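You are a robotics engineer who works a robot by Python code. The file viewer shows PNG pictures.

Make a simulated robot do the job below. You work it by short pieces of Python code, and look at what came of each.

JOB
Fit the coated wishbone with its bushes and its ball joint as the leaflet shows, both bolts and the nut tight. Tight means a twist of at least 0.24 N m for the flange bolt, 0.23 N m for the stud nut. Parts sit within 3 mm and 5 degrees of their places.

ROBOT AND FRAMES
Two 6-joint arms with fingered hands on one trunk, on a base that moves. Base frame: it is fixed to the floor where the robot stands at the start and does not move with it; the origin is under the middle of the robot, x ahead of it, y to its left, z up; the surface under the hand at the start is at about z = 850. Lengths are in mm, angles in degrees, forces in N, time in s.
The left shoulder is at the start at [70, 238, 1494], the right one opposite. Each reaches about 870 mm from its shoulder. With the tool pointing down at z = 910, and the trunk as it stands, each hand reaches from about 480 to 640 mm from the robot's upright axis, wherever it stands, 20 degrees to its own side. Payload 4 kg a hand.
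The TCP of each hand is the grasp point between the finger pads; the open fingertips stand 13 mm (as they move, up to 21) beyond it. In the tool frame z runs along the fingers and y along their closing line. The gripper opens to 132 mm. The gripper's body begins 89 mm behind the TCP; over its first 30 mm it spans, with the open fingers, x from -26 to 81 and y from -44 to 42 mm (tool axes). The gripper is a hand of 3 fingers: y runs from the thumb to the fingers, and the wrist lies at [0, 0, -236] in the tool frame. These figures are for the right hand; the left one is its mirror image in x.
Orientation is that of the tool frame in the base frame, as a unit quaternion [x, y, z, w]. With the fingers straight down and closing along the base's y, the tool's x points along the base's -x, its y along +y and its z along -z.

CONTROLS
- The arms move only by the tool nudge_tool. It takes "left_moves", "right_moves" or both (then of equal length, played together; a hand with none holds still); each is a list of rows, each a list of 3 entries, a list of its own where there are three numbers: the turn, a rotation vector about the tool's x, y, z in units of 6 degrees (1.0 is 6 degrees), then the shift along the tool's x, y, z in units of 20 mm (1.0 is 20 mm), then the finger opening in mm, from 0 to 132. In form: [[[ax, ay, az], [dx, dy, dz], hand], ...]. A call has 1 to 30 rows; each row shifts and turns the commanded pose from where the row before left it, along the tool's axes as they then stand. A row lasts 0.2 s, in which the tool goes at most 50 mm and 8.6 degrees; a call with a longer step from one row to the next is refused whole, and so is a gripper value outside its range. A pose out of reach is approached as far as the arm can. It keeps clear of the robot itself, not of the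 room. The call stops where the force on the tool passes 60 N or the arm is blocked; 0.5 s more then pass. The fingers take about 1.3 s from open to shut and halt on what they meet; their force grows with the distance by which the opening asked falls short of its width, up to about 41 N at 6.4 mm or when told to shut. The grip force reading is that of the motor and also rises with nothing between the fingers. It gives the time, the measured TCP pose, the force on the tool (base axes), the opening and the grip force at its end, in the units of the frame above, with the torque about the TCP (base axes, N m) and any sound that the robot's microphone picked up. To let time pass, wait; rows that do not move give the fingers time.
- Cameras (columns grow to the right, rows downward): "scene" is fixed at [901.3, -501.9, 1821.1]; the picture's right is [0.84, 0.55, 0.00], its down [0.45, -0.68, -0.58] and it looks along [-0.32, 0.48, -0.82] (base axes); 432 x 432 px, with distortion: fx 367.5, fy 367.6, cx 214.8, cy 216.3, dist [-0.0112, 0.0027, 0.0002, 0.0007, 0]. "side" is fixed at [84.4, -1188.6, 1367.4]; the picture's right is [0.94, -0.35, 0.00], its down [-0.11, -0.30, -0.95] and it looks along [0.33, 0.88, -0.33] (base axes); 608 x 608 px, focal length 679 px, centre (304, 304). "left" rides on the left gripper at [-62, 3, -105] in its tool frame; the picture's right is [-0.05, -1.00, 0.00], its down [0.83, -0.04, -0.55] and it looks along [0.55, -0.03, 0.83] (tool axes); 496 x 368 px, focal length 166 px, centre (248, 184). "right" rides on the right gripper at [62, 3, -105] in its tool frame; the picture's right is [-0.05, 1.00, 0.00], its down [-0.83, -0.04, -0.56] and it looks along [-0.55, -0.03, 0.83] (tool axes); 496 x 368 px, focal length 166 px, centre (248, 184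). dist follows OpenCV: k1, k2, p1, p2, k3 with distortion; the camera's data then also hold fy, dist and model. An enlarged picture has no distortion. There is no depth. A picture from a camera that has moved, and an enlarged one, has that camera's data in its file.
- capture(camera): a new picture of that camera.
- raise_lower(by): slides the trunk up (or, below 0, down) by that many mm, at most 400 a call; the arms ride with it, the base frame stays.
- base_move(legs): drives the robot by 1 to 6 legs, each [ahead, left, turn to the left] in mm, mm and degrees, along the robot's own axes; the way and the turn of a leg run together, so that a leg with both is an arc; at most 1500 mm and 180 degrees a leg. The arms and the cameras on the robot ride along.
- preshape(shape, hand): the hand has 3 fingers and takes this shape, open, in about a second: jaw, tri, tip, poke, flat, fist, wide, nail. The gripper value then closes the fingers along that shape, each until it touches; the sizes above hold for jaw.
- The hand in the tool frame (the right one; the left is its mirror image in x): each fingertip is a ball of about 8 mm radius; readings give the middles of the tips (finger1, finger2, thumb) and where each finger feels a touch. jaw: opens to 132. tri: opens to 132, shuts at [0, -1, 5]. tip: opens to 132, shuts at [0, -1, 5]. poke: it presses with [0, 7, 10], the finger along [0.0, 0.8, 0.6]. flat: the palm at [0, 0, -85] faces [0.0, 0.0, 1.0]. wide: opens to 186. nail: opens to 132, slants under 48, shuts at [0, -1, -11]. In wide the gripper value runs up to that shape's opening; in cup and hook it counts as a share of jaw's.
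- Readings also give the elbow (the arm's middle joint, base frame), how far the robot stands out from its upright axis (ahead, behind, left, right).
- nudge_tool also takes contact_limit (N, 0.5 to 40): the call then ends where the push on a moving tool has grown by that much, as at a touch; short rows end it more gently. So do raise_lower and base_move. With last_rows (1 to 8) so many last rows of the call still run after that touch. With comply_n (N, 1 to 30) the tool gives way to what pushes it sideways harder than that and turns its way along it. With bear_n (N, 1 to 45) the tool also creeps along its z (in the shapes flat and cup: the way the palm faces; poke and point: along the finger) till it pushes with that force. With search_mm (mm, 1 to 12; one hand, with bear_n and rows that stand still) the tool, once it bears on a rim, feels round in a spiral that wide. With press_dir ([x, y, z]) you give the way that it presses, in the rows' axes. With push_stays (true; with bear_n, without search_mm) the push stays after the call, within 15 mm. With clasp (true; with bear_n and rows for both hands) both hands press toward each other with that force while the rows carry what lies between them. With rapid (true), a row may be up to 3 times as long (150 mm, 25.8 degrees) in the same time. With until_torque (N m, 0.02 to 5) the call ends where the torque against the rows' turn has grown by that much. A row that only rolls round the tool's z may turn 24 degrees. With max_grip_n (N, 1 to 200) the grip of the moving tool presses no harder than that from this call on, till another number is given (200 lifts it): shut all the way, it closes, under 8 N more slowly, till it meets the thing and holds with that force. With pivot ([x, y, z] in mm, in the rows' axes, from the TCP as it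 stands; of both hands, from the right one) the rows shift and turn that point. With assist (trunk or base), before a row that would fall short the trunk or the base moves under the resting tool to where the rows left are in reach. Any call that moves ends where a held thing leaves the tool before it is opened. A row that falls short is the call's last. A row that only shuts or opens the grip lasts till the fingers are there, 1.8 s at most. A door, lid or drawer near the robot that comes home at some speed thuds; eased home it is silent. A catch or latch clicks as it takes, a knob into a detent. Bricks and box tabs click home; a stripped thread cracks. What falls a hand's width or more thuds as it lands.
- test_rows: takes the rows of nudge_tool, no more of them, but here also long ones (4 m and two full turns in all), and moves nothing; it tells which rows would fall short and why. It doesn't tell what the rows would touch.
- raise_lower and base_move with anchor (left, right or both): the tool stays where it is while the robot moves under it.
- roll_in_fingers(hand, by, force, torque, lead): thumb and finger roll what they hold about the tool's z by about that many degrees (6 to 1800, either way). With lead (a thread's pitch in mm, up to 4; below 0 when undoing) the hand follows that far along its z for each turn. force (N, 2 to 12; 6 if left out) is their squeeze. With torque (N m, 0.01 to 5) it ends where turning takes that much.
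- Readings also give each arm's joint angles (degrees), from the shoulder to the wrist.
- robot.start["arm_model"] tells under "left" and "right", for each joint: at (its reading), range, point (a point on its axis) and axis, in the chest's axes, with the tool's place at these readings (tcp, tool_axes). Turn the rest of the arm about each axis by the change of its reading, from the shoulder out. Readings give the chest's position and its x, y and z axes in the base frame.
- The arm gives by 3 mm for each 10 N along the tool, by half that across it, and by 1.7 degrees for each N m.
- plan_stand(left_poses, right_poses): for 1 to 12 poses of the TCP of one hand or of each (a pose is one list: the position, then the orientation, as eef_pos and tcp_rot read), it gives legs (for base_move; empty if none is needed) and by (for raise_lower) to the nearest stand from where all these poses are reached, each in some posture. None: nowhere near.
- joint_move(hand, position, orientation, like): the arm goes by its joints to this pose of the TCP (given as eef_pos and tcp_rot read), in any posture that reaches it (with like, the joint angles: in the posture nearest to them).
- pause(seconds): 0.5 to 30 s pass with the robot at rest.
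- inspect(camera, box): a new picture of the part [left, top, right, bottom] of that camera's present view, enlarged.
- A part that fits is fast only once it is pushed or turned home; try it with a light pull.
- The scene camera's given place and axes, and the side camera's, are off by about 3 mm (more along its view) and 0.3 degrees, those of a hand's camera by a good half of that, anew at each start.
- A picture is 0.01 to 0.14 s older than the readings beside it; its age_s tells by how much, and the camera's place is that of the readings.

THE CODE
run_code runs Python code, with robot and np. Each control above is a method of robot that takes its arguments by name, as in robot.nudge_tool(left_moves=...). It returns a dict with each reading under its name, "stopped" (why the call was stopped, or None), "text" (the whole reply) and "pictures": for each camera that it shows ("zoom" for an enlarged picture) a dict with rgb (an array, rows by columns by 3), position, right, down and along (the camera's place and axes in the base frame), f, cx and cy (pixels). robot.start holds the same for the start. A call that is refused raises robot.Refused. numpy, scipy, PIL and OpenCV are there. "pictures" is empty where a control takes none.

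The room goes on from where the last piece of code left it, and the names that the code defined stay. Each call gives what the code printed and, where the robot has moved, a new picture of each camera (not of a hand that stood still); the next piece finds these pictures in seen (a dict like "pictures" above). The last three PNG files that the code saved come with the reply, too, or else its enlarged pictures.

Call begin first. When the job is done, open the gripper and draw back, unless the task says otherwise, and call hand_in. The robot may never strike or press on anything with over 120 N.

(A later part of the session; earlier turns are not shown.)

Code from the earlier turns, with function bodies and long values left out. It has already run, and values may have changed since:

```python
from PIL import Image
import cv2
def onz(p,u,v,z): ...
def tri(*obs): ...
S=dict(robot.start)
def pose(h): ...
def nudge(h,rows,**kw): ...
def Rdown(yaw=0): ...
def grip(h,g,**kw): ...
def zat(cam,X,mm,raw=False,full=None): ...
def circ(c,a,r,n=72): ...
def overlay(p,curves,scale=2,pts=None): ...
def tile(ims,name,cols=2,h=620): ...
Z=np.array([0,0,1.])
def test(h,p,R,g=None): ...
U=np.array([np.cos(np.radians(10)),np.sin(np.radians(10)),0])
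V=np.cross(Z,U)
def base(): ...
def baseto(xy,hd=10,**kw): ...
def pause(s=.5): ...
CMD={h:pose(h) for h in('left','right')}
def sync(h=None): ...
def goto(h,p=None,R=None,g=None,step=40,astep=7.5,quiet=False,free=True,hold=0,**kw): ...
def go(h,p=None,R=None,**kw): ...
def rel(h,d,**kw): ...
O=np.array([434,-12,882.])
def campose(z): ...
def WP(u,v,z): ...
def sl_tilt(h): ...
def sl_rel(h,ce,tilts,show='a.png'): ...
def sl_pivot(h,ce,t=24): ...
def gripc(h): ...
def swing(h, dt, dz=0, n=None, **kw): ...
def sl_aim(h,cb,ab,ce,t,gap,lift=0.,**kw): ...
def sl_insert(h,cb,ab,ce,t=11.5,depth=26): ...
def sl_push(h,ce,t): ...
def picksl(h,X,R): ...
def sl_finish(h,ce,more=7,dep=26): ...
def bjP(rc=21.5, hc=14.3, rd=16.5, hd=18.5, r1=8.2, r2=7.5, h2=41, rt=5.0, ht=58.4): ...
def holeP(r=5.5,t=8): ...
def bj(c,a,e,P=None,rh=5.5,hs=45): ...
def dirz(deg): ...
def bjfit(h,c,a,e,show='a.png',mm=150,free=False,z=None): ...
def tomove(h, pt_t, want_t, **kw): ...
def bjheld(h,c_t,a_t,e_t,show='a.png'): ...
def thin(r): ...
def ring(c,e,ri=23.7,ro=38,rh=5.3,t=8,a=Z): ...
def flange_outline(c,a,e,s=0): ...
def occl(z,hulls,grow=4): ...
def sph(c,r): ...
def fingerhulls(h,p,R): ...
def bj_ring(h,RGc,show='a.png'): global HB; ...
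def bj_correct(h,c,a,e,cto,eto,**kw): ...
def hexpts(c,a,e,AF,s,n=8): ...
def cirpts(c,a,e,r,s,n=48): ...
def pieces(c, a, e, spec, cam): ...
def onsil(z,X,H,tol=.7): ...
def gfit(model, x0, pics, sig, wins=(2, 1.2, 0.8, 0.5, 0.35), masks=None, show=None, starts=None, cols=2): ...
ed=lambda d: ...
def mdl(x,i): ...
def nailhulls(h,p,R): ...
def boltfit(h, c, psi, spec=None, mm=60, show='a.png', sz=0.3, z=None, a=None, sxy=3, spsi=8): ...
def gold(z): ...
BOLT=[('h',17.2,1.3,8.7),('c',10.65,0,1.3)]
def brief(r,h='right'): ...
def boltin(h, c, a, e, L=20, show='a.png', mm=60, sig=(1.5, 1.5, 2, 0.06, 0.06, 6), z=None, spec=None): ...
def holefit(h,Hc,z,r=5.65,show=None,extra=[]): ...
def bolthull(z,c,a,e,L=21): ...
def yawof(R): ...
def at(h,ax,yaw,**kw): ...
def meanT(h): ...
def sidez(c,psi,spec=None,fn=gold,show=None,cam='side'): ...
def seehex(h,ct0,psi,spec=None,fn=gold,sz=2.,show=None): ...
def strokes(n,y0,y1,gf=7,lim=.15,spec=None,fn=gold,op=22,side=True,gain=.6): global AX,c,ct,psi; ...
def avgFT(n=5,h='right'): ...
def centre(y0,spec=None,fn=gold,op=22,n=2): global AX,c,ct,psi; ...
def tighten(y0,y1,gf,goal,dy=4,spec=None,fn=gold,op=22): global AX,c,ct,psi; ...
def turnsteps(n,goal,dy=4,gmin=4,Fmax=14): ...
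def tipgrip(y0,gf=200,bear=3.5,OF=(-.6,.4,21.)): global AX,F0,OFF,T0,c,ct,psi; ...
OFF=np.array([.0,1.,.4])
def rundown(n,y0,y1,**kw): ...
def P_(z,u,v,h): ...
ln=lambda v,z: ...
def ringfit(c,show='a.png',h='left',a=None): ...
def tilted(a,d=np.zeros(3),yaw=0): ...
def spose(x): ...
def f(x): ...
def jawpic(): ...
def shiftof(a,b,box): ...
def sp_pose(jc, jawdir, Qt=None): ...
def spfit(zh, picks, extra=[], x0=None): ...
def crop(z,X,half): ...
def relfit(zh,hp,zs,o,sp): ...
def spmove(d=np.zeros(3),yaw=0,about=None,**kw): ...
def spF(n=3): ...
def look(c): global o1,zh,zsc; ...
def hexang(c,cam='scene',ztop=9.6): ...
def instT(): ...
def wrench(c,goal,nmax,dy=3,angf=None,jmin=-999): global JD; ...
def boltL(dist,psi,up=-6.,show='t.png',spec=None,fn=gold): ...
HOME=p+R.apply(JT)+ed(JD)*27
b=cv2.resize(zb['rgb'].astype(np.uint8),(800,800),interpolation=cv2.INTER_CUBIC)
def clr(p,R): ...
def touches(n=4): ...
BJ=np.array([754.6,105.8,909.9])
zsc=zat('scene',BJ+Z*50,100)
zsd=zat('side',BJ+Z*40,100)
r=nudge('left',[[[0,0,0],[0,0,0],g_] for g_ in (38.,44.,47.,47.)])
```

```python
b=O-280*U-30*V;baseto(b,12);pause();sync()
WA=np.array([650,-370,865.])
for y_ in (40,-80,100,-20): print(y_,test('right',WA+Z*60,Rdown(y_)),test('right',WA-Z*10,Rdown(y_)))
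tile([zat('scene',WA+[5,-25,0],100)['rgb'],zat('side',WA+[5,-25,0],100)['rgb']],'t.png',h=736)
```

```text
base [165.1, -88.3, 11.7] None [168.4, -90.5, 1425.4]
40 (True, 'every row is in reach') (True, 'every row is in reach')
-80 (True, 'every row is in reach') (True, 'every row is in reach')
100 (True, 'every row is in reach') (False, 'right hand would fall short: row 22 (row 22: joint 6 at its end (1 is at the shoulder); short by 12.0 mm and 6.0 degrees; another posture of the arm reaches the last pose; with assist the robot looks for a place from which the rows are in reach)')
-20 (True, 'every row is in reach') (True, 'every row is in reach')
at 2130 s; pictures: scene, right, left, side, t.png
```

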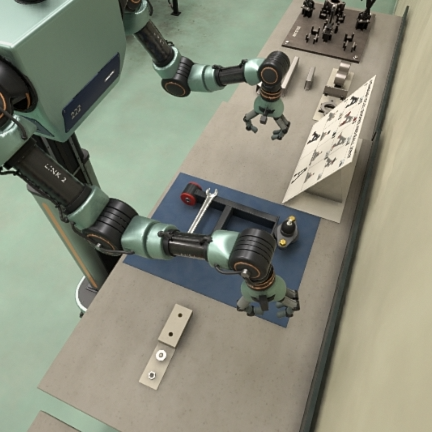

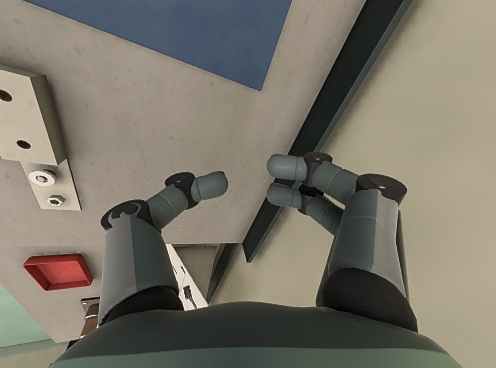

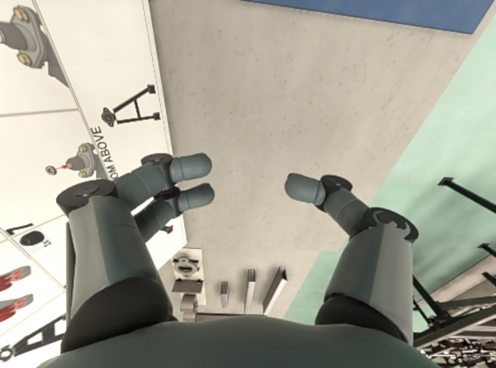

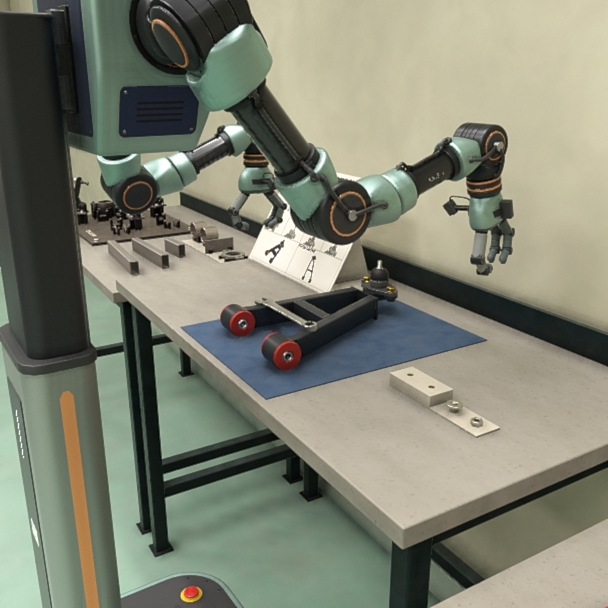

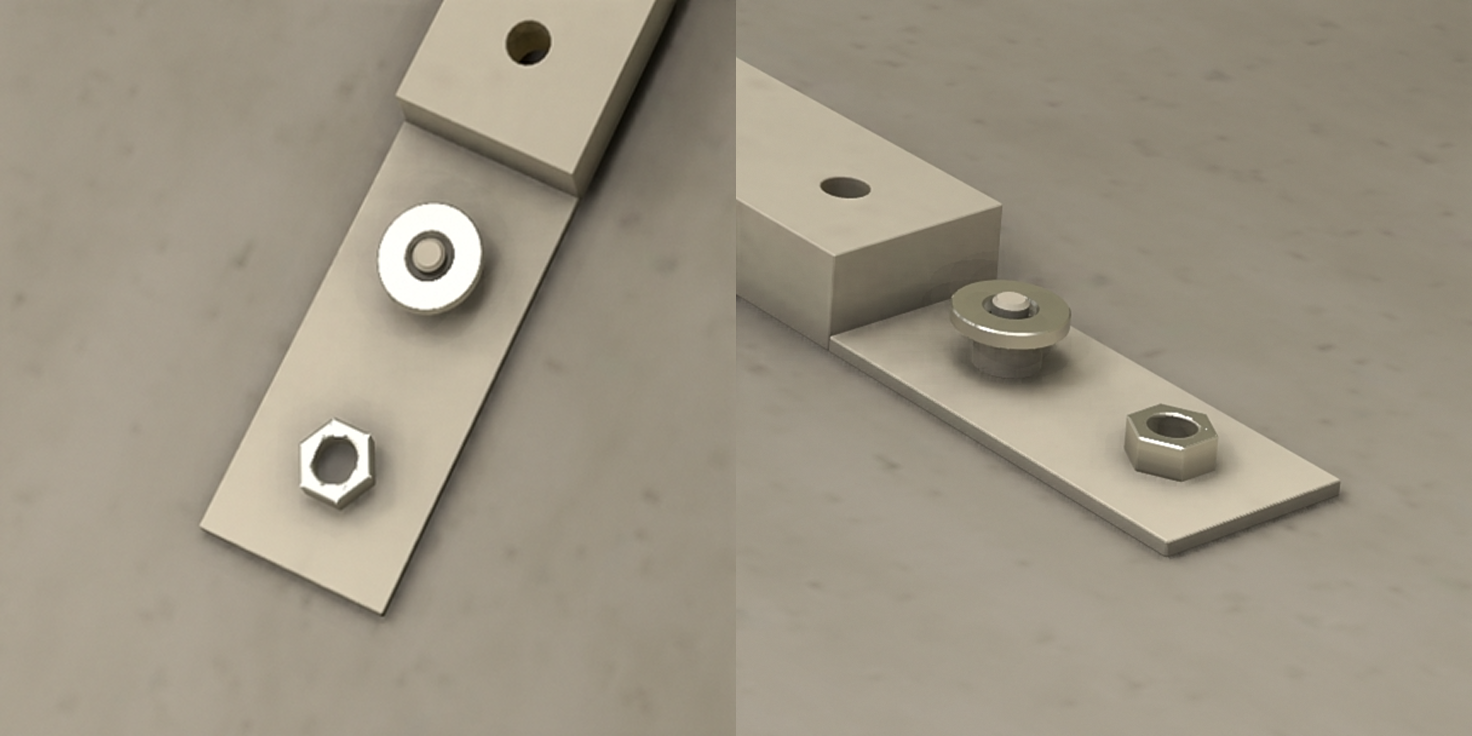

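```python
za=zat('scene',WA+[5,-25,0],100);zb=zat('side',WA+[5,-25,0],100);qa=432/736;qb=608/736
T_=lambda a,b:tri((za,a[0]*qa,a[1]*qa),(zb,(b[0]-736)*qb,b[1]*qb))
Wt,e=T_((430,256),(1011,307));print('washer top',Wt,e)
Nt,e=T_((338,459),(1172,426));print('nut top',Nt,e)
print('strip',T_((201,524),(1167,544)),T_((383,610),(1339,482)),'block',T_((397,95),(835,256)),T_((573,174),(1001,205)))
pm=zb['f']/((Wt-zb['position'])@zb['along'])/qb;print('px/mm',pm,'washer D',120/pm,'hole',56/pm,'thick',15/pm/.88,'nut h',31/pm/.88)
go('right',np.r_[Wt[:2],960],Rdown(-80),g=34.,quiet=True)
r=go('right',Wt+Z*12,Rdown(-80),g=34.,contact_limit=2,step=15)
zh=zat('right',Wt,70)
tile([overlay(zh,[circ(Wt,Z,12.5),circ(Wt,Z,5.7)]),zat('side',Wt,100)['rgb']],'t.png',h=736)
```

```text
washer top [ 651.01 -367.31  866.58] [1.07, 1.07]
nut top [ 660.15 -416.03  860.35] [1.05, 1.05]
strip (array([ 639.81, -445.03,  851.87]), [0.85, 0.85]) (array([ 688.54, -436.  ,  851.95]), [0.76, 0.76]) block (array([ 621.32, -341.76,  872.26]), [1.02, 1.02]) (array([ 669.94, -332.95,  872.26]), [1.21, 1.21])
px/mm 4.543812841665754 washer D 26.40953846065724 hole 12.324451281640046 thick 3.751354894979722 nut h 7.752800116291425
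right t 2136.0 p [ 651.1 -366.7  878.8] z [-0. -0. -1.] y [ 0.98  0.17 -0.  ] F [-0.6, -0.4, -0.3] T [-0.01, 0.02, -0.03] gap 31.6 gf 0.1 stop None
   err [0.09 0.61 0.22] 0.12
at 2136 s; pictures: scene, right, side, t.png
```

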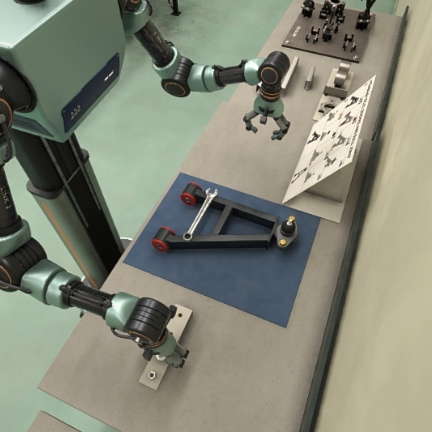

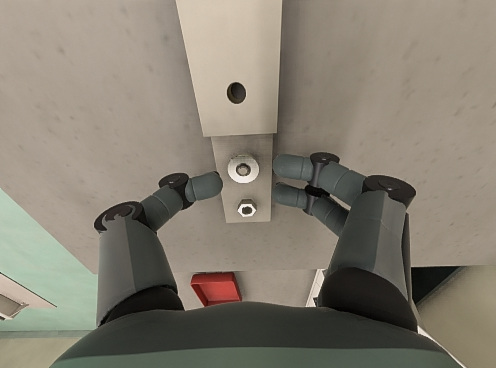

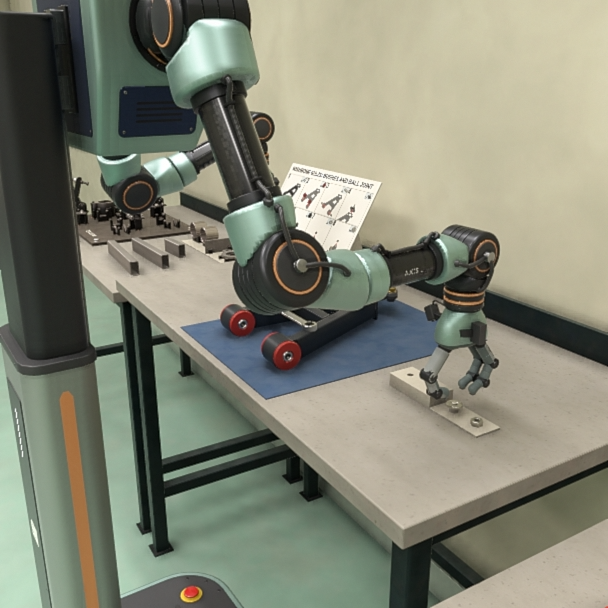

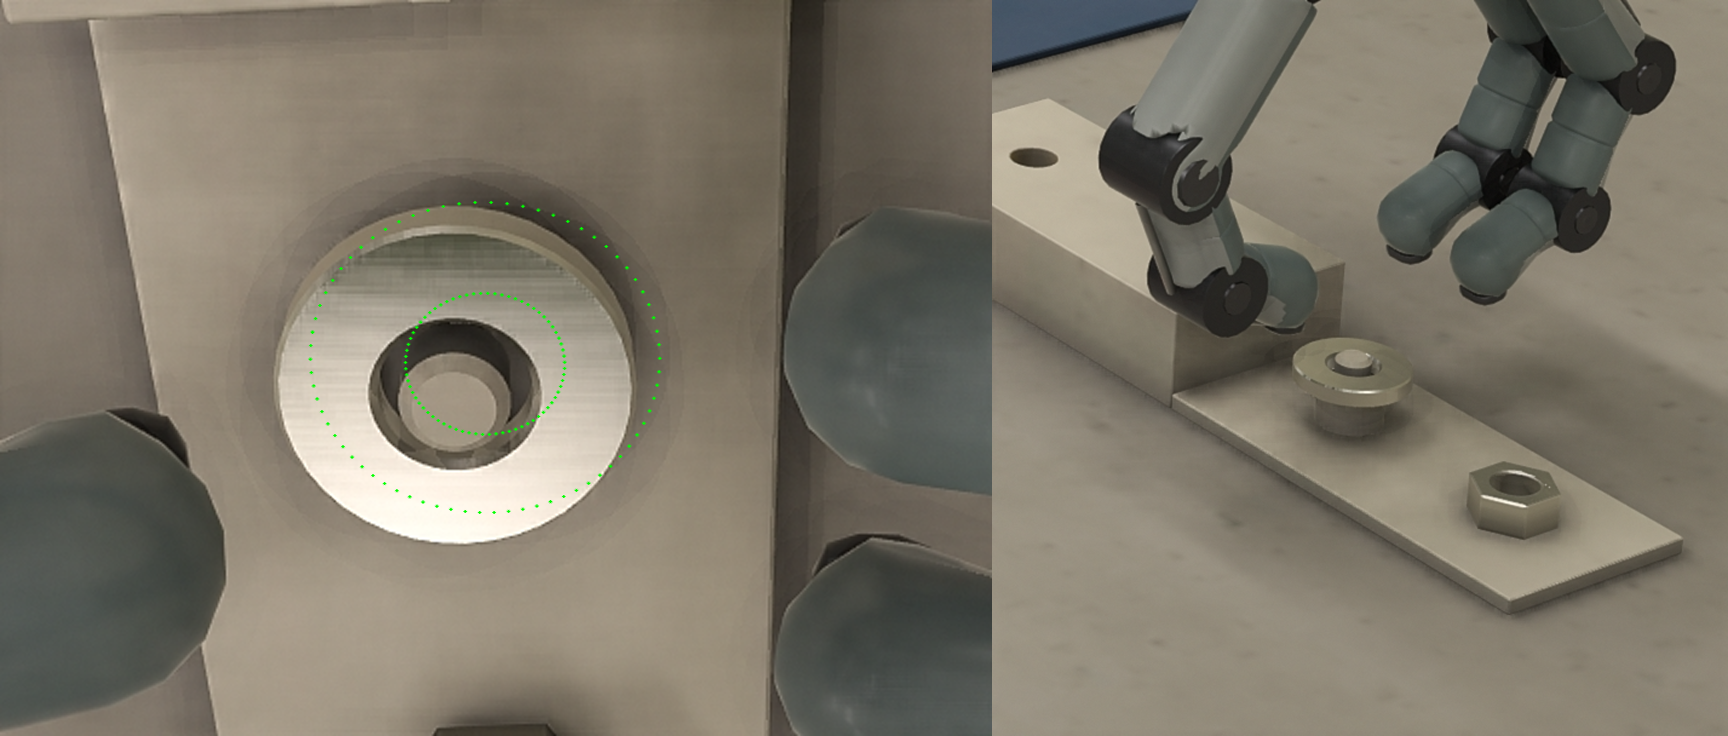

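```python
p,R=campose(zh)
Wc=onz(zh,455/2,392/2,868.);print(Wc,R.inv().apply(Wc-p))
Rw=Rdown(-80)
r=go('right',np.r_[(Wc-Rw.apply([0,1,0]))[:2],855.3],Rw,contact_limit=1.5,step=5);brief(r)
zh=zat('right',Wc,70)
tile([overlay(zh,[circ(Wc,Z,13),circ(Wc,Z,6.1)]),zat('side',Wt,100)['rgb']],'t.png',h=736)
```

```text
[ 649.09 -369.    868.  ] [-1.55 -3.28 11.36]
right t 2137.4 p [ 647.2 -368.8  855.5] z [-0. -0. -1.] y [ 0.98  0.17 -0.  ] F [-0.1, -1.0, -0.2] T [-0.01, -0.03, 0.02] gap 31.6 gf 0.2 stop None
   err [-0.91  0.38  0.2 ] 0.12
right_finger_gap: 31.6 | right_grip_force: 0.2 | right_fingertips: [[11.6, 24.9, -11.1], [-12.1, 24.4, -10.0], [0.5, -26.4, -12.4]] | right joints allow a turn about the tool's z of: [170.0, -170.0]
at 2137 s; pictures: scene, right, side, t.png
```

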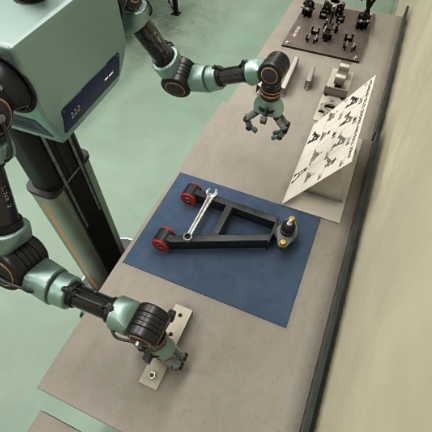

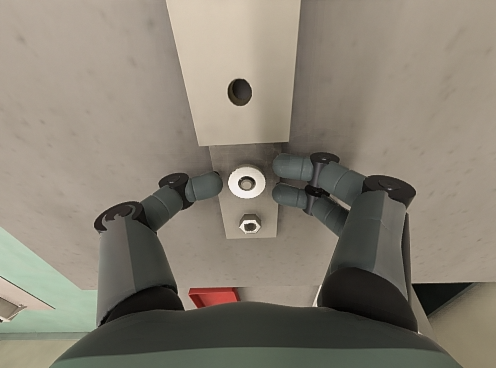

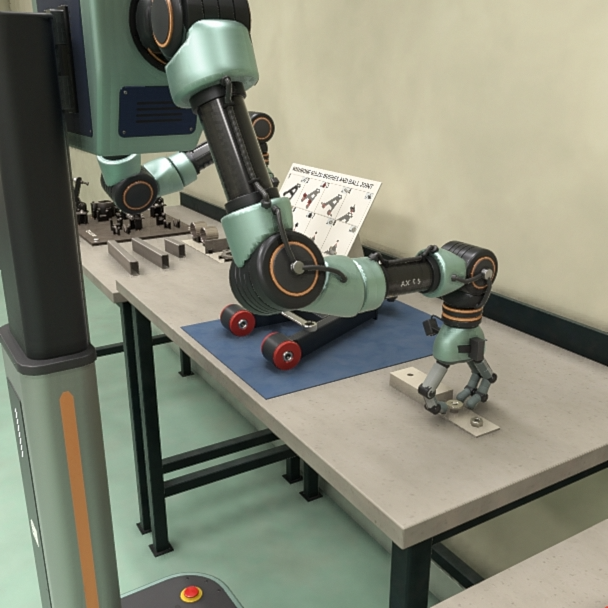

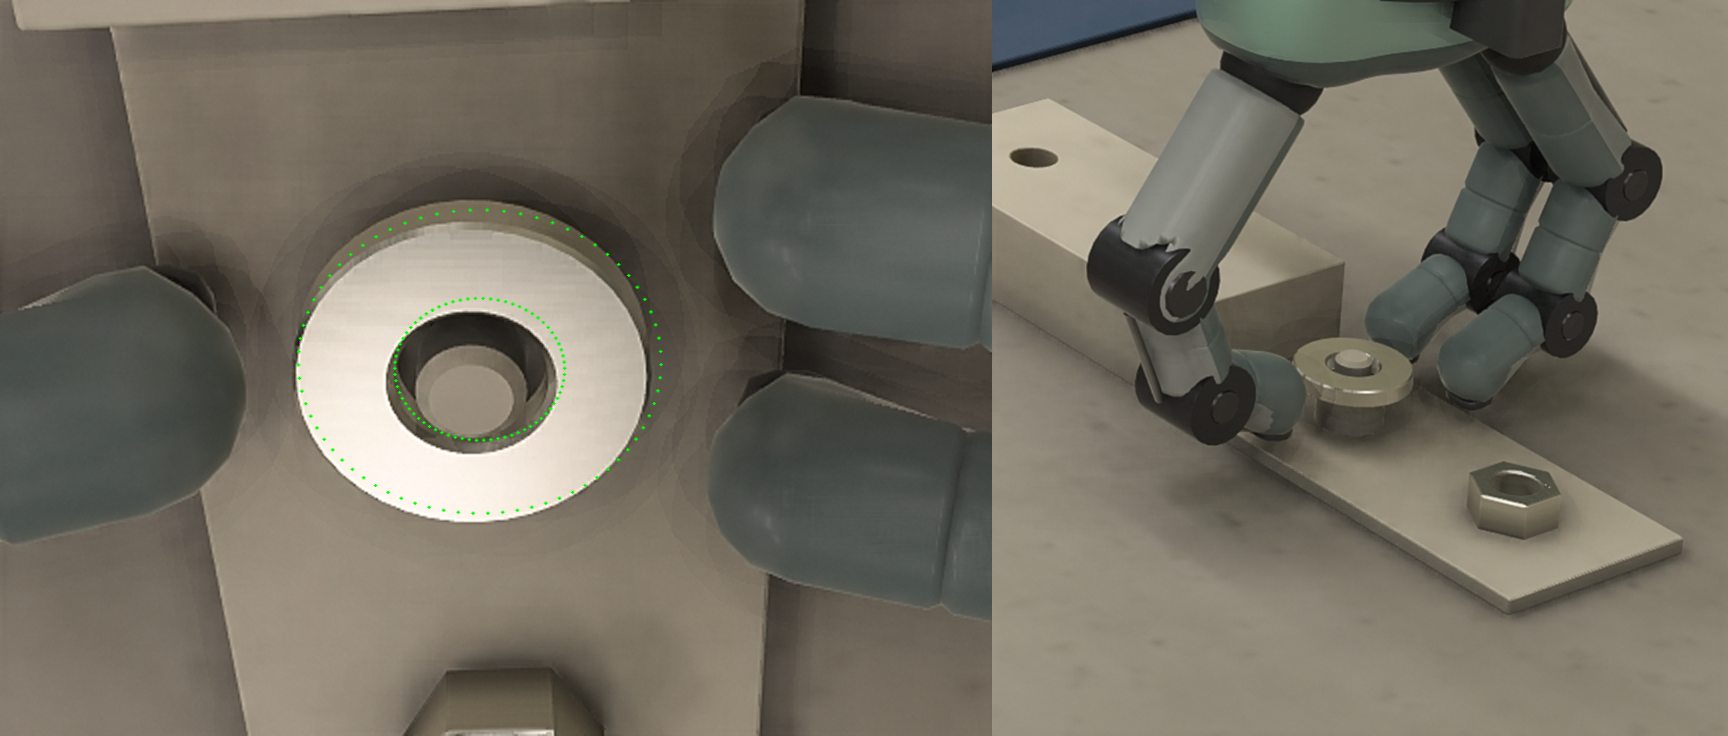

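```python
r=grip('right',0.,max_grip_n=3);brief(r)
for i in range(2): pause();print(S.get('right_touch'),S['right_mean force'],S['right_finger_gap'])
zh=zat('right',Wc,70)
tile([zh['rgb'],zat('side',Wt,100)['rgb']],'t.png',h=736)
```

```text
right_mean force: [0.1, -0.06, 0.13] | right_finger_gap: 18.5 | right_grip_force: 2.9 | right_fingertips: [[12.7, 16.2, -10.4], [-11.8, 17.2, -11.1], [-0.1, -20.2, -12.3]] | right_touch: [[8.5, 10.1, -11.1], [-8.1, 11.0, -10.6], [-0.1, -12.4, -11.5]] | right joints allow a turn about the tool's z of: [170.0, -170.0]
[[7.9, 9.7, -11.3], [-7.5, 11.7, -10.4], [0.1, -12.2, -11.9]] [0.02, -0.12, 0.29] 18.5
[[8.2, 9.8, -11.1], [-7.7, 11.3, -11.6], [-0.6, -11.6, -11.5]] [-0.01, -0.27, -0.16] 18.4
at 2140 s; pictures: scene, right, side, t.png
```

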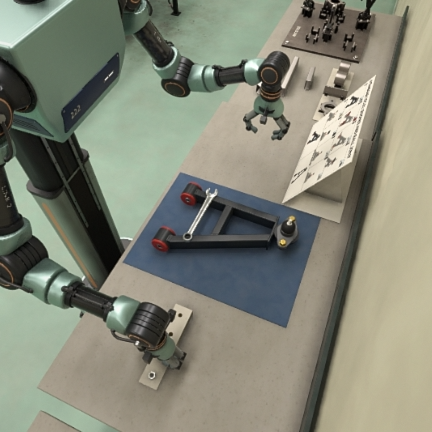

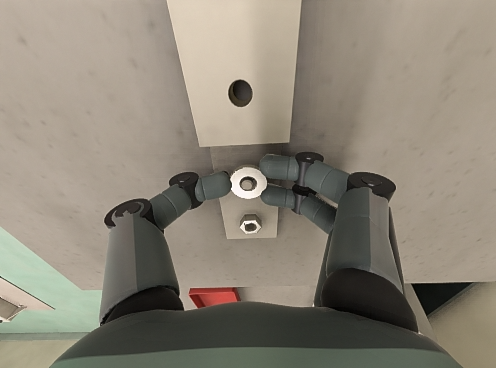

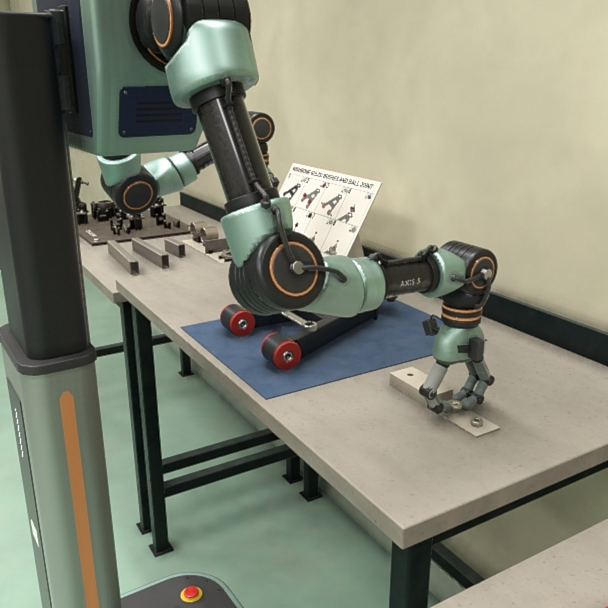

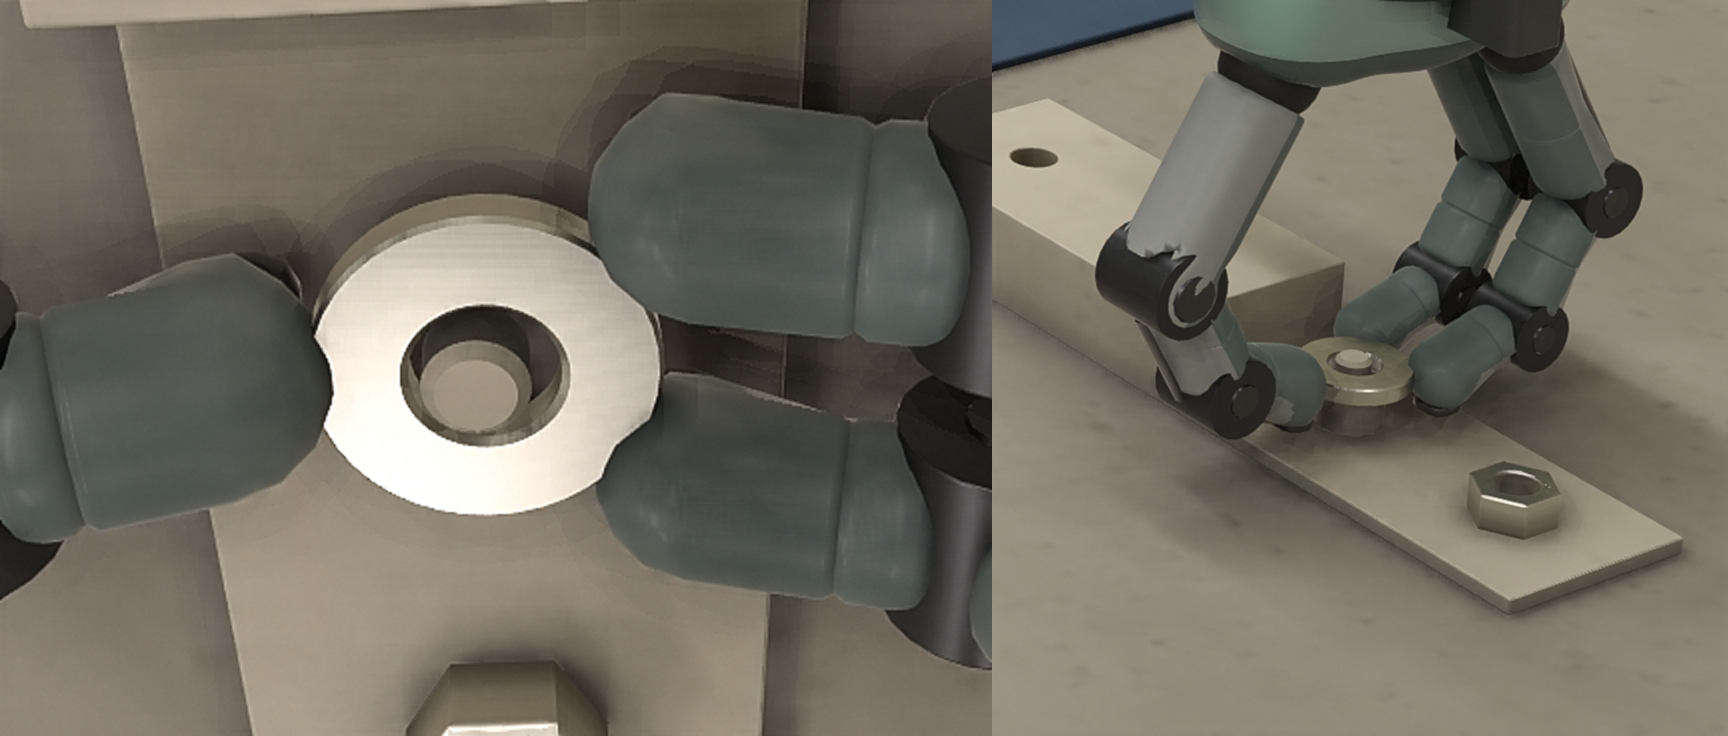

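```python
r=rel('right',[0,0,25],step=5,contact_limit=2,quiet=True);brief(r);tW=S['clock']
assert not r['stopped'] and S['right_finger_gap']>17
r=rel('right',[0,0,115],step=25,quiet=True);brief(r)
baseto(base()[0],40);pause();sync()
print(pose('right')[0],yawof(pose('right')[1]),S.get('right_touch'))
for y_ in (-80,-50,-20,10): print(y_,test('right',np.r_[BJ[:2],985],Rdown(y_)),test('right',np.r_[BJ[:2],940],Rdown(y_)))
```

```text
right_finger_gap: 18.4 | right_grip_force: 3.1 | right_fingertips: [[12.7, 16.2, -10.4], [-12.4, 15.9, -10.5], [0.1, -19.5, -11.5]] | right_touch: [[8.1, 10.4, -11.6], [-8.2, 11.5, -10.9], [-0.6, -12.1, -11.0]] | right joints allow a turn about the tool's z of: [170.0, -170.0]
right_finger_gap: 18.4 | right_grip_force: 3.1 | right_fingertips: [[12.7, 16.2, -10.4], [-12.4, 15.9, -10.5], [0.1, -19.5, -11.5]] | right_touch: [[8.7, 10.2, -10.6], [-7.9, 10.9, -11.0], [0.2, -12.6, -12.6]] | right joints allow a turn about the tool's z of: [160.0, -180.0]
base [161.9, -89.2, 40.3] None [165.6, -88.0, 1424.3]
[ 723.7 -104.1  993.4] -51.69526539831597 [[7.5, 10.1, -11.0], [-7.8, 9.7, -11.3], [0.8, -11.6, -11.6]]
-80 (True, 'every row is in reach') (True, 'every row is in reach')
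-50 (True, 'every row is in reach') (True, 'every row is in reach')
-20 (True, 'every row is in reach') (True, 'every row is in reach')
10 (True, 'every row is in reach') (True, 'every row is in reach')
at 2145 s; pictures: scene, right, left, side
```

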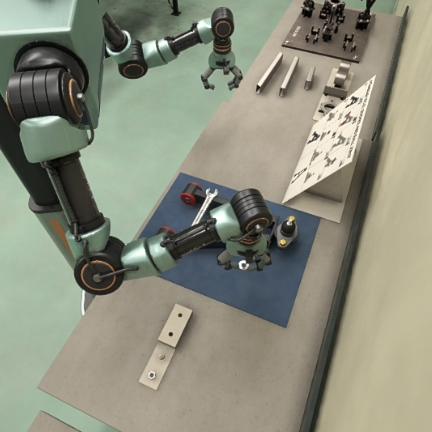

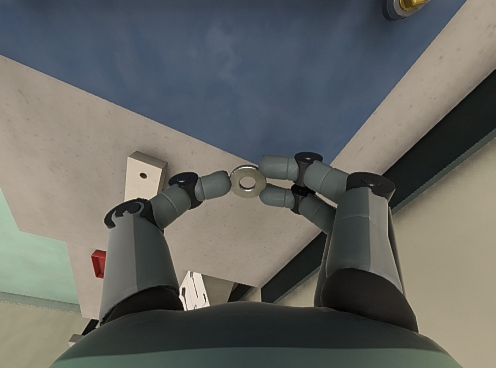

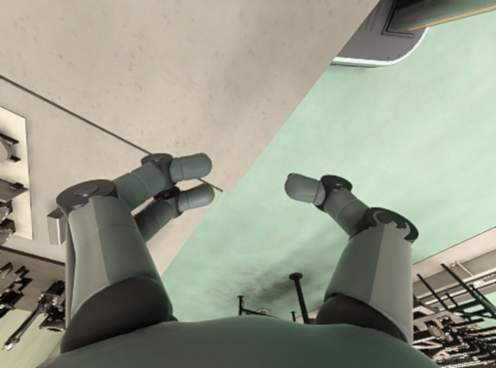

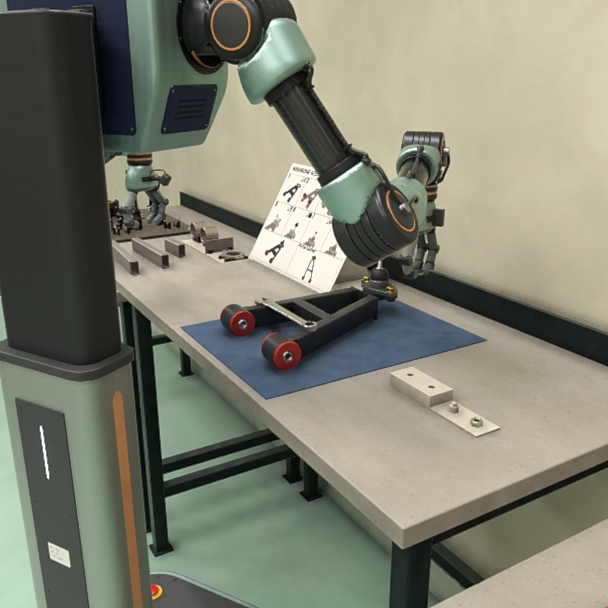

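```python
ST=np.array([754.2,107.2,969.]);Rw=Rdown(-95)
go('right',np.r_[(ST-Rw.apply([0,1,0]))[:2],993],Rw,quiet=True)
r=go('right',np.r_[(ST-Rw.apply([0,1,0]))[:2],968],Rw,contact_limit=1.5,step=10);brief(r)
def look3(X,mmh=60):
    global zh,zsd,zsc,oS,oC
    zh=zat('right',X,mmh);zsd=zat('side',X,60);zsc=zat('scene',X,60)
    a,oS=crop(zsd,X,120);b,oC=crop(zsc,X,60)
    Image.fromarray(np.hstack([a,b])).save('b.png')
    Image.fromarray(cv2.resize(zh['rgb'].astype(np.uint8),None,fx=2,fy=2,interpolation=cv2.INTER_CUBIC)).save('a.png')
look3(ST+Z*4)
```

```text
right t 2148.1 p [751.8 106.1 968.1] z [ 0. -0. -1.] y [ 1.   -0.08  0.  ] F [-0.2, -0.5, -0.4] T [-0.02, 0.02, 0.01] gap 17.6 gf 3.0 stop None
   err [-1.4  -1.19  0.1 ] 0.32
right_finger_gap: 17.6 | right_grip_force: 3.0 | right_fingertips: [[12.7, 16.2, -10.4], [-12.4, 15.9, -10.5], [-0.2, -20.6, -12.2]] | right_touch: [[7.7, 9.7, -10.7], [-8.2, 10.0, -10.9], [-0.5, -13.0, -11.7]] | right joints allow a turn about the tool's z of: [120.0, -210.0]
at 2148 s; pictures: scene, right, side, b.png, a.png
```

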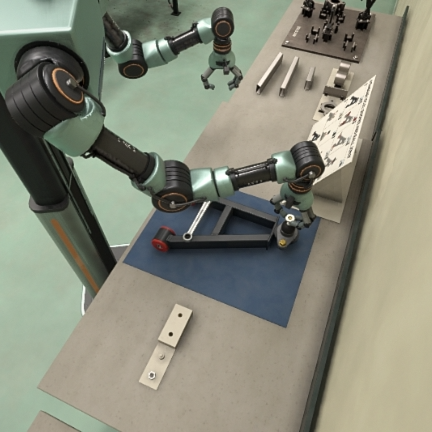

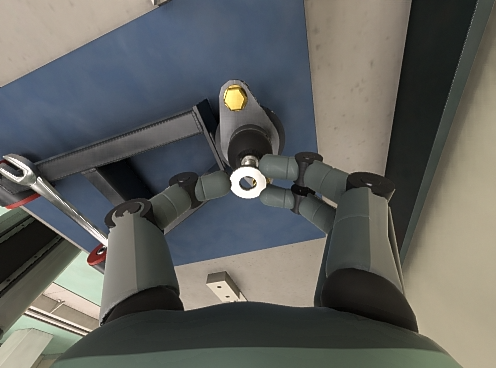

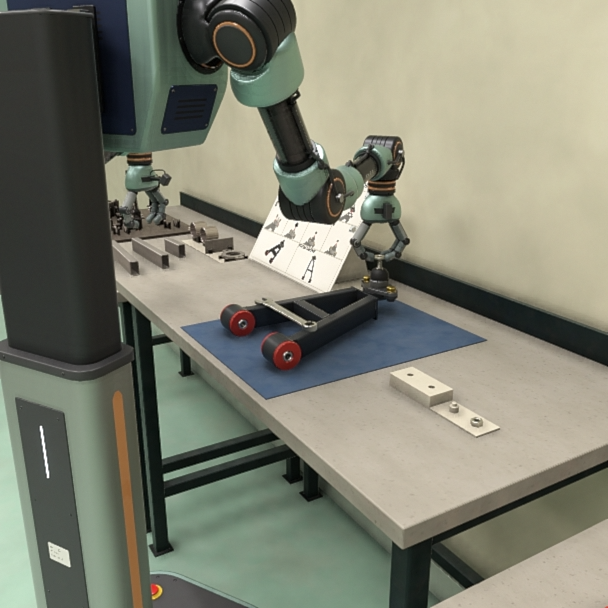

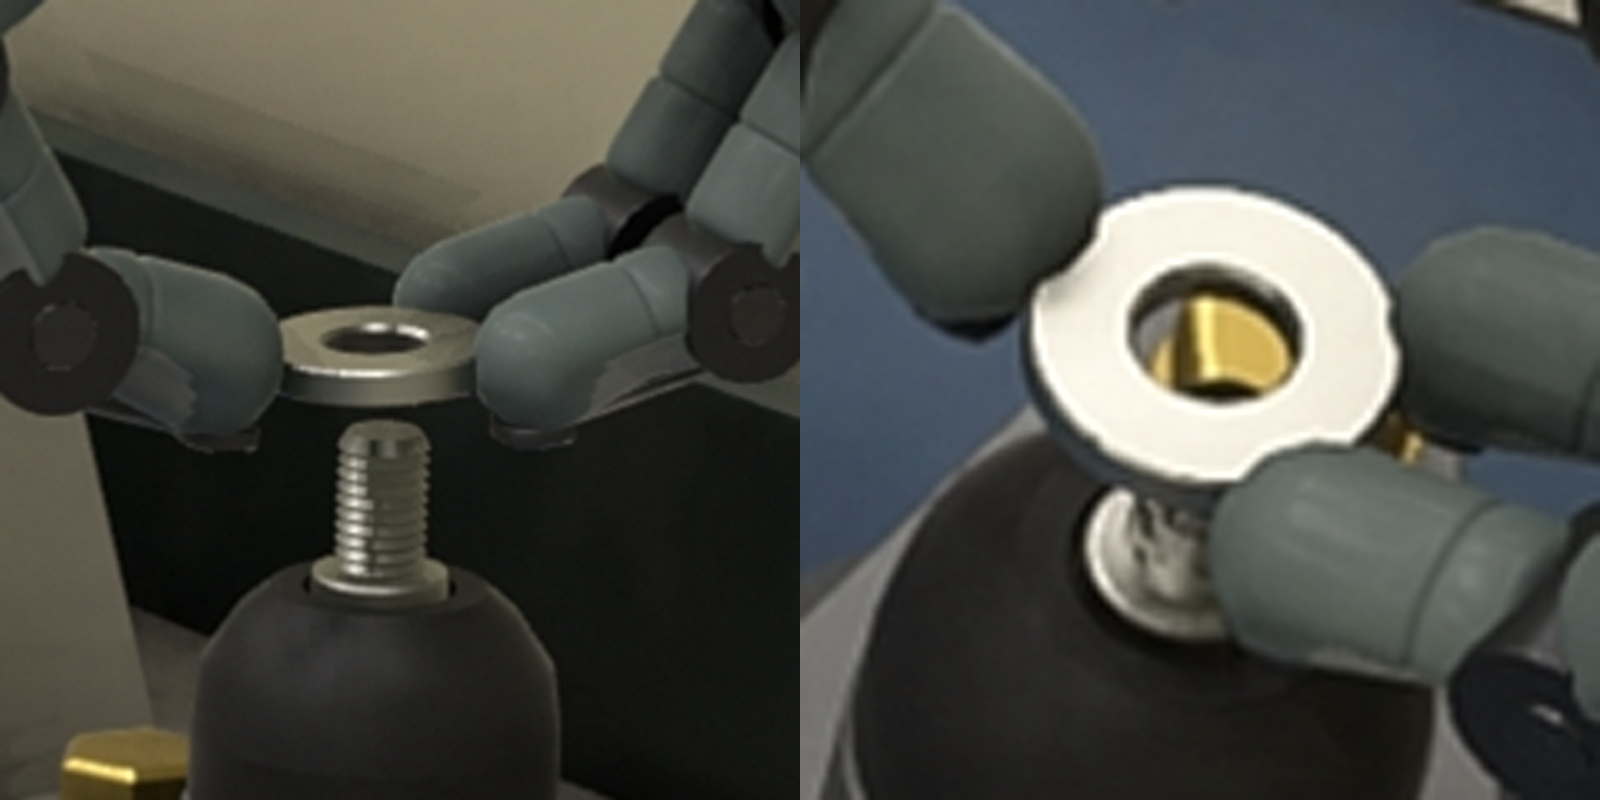

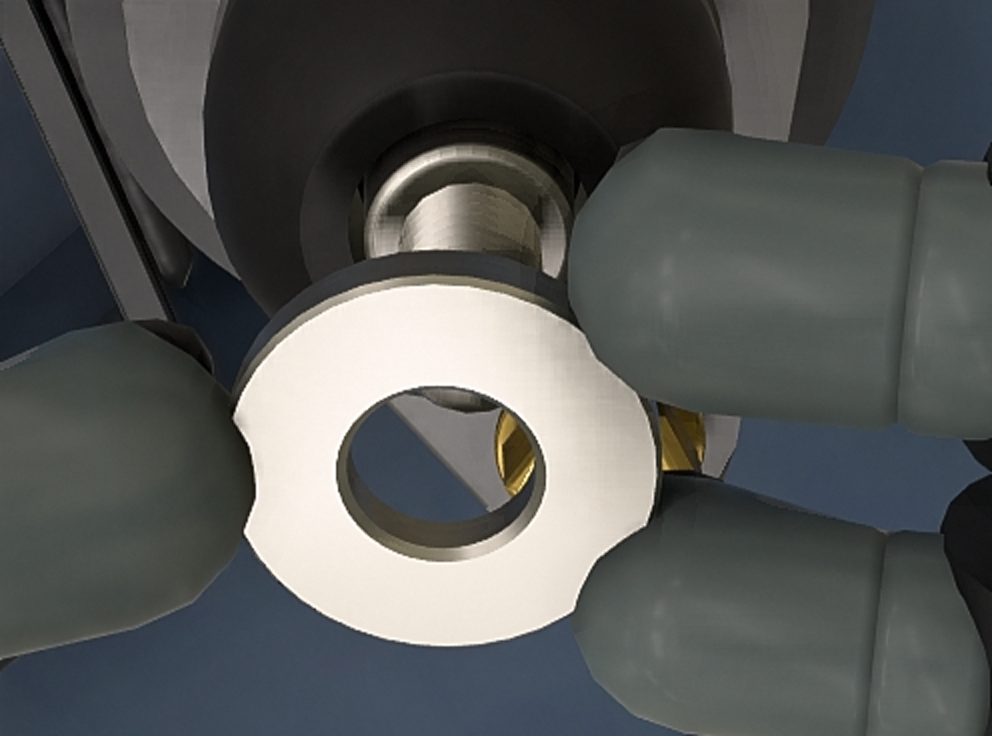

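```python
def tri3(h=None,s=None,c=None):
    ob=[]
    if h: ob.append((zh,h[0]/2,h[1]/2))
    if s: ob.append((zsd,oS[0]+s[0]*oS[2],oS[1]+s[1]*oS[2]))
    if c: ob.append((zsc,oC[0]+(c[0]-800)*oC[2],oC[1]+c[1]*oC[2]))
    return tri(*ob)[0]
sh=dict(h=(469,238),s=(380,578),c=(1174,565));wa=dict(h=(441,473),s=(376,338),c=(1216,333))
for ks in ('hs','sc','hc','hsc'):
    A=tri3(**{k_:sh[k_] for k_ in ks});B=tri3(**{k_:wa[k_] for k_ in ks});print(ks,A,B,A-B)
print(tri3(s=(383,430),h=(458,362)))
```

```text
hs [752.94 106.75 953.19] [750.87 105.87 980.97] [  2.07   0.89 -27.78]
sc [754.52 109.31 951.68] [752.8  109.19 979.29] [  1.71   0.12 -27.61]
hc [754.63 106.88 953.81] [752.81 106.39 982.01] [  1.83   0.5  -28.2 ]
hsc [753.95 107.3  953.09] [752.08 106.77 981.04] [  1.87   0.53 -27.95]
[752.3  106.7  970.14]
at 2148 s; pictures: none, as the robot has not moved
```

```python
pm_=pose('right')[0]
goto('right',CMD['right'][0]+np.array([1.7,.5,-5.5]),free=False,hold=2,contact_limit=1.2,step=3)
print(pose('right')[0]-pm_);look3(ST+Z*2)
```

```text
right t 2149.1 p [754.3 106.6 962.8] z [ 0. -0. -1.] y [ 1.   -0.08  0.  ] F [0.4, 0.1, 0.0] T [-0.02, 0.04, 0.01] gap 17.2 gf 2.8 stop None
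   err [-0.44 -1.04  0.29] 0.28
[ 2.5  0.5 -5.3]
at 2149 s; pictures: scene, right, side, b.png, a.png
```

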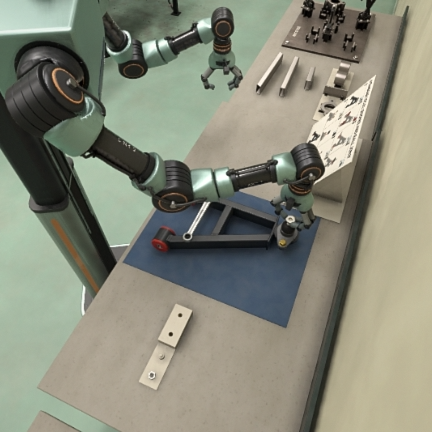

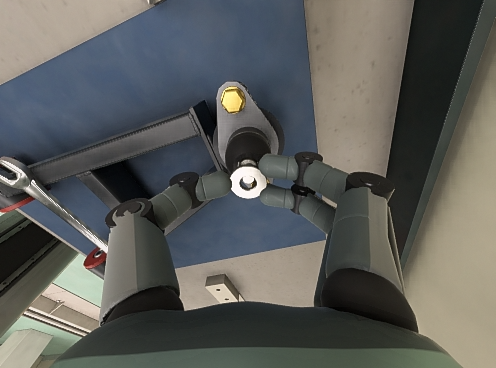

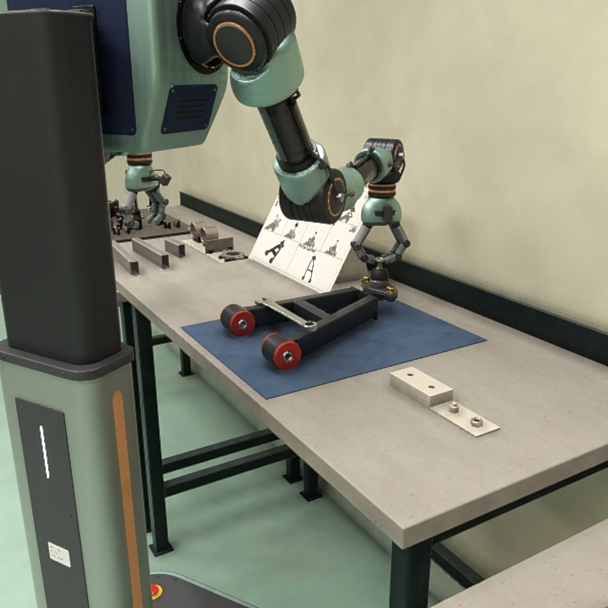

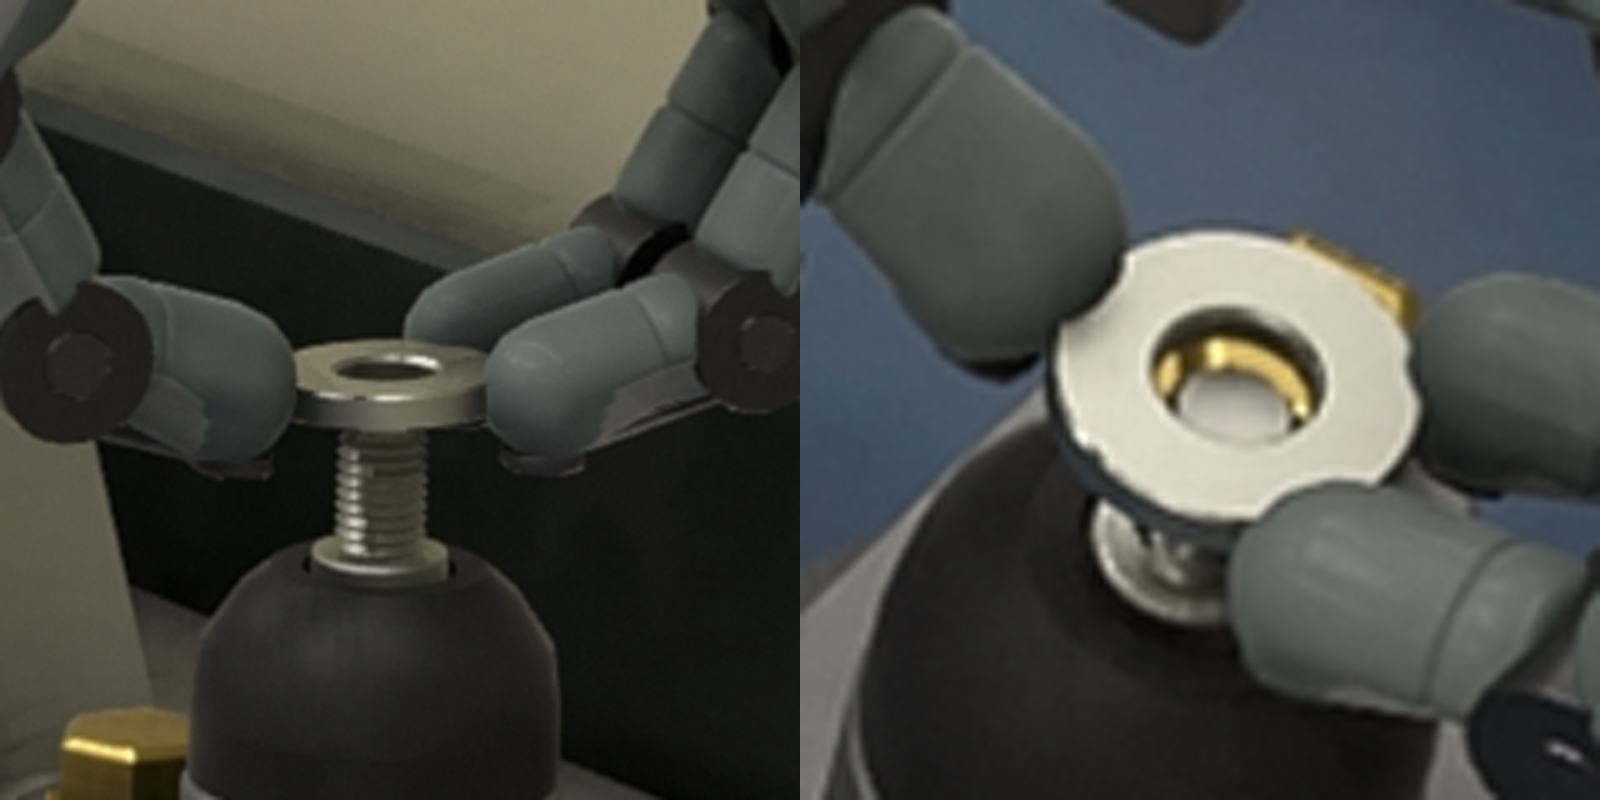

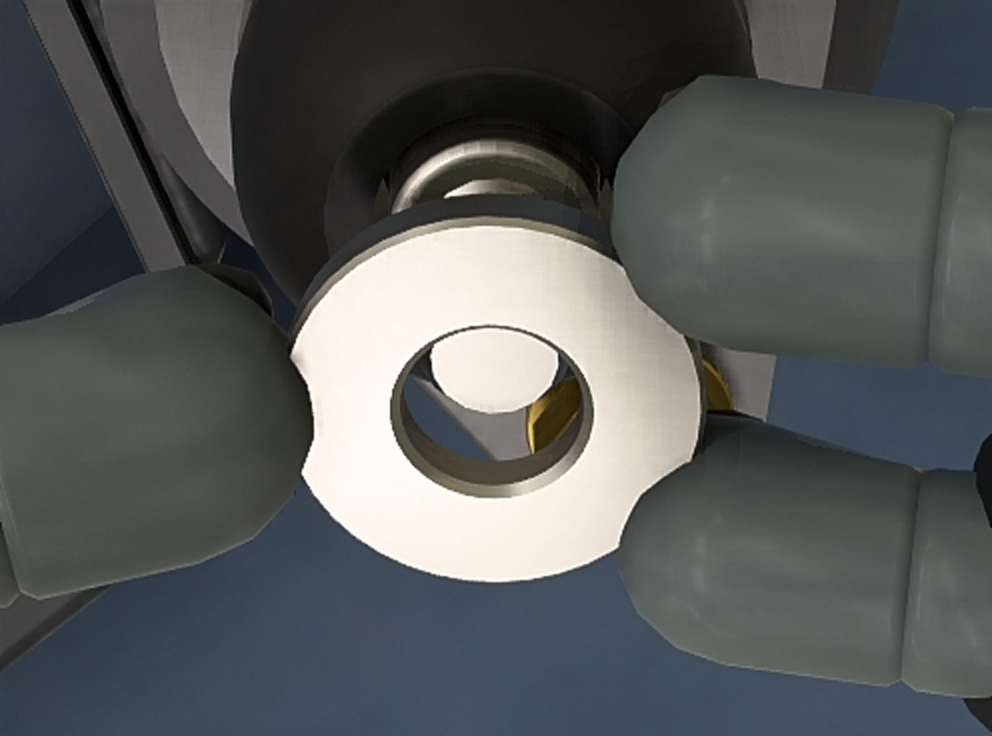

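```python
r=goto('right',CMD['right'][0]+np.array([-.3,.2,-9]),free=False,contact_limit=1.5,step=1.5);brief(r)
print(avgFT(1));look3(ST-Z*3)
```

```text
right t 2150.8 p [753.8 107.1 955.2] z [ 0. -0. -1.] y [ 1.   -0.08  0.  ] F [-0.4, -1.0, -0.5] T [0.03, -0.03, -0.01] gap 17.2 gf 3.1 stop None
   err [-0.64 -0.74  1.69] 0.34
right_finger_gap: 17.2 | right_grip_force: 3.1 | right_fingertips: [[12.8, 15.6, -9.6], [-12.4, 15.9, -10.5], [1.0, -19.1, -11.6]] | right_touch: [[7.9, 9.7, -10.4], [-8.0, 11.2, -11.1], [0.3, -12.2, -10.1]] | right joints allow a turn about the tool's z of: [120.0, -210.0]
(array([-0.46,  0.17,  0.  ]), array([-0.04, -0.03,  0.02]))
at 2151 s; pictures: scene, right, side, b.png, a.png
```

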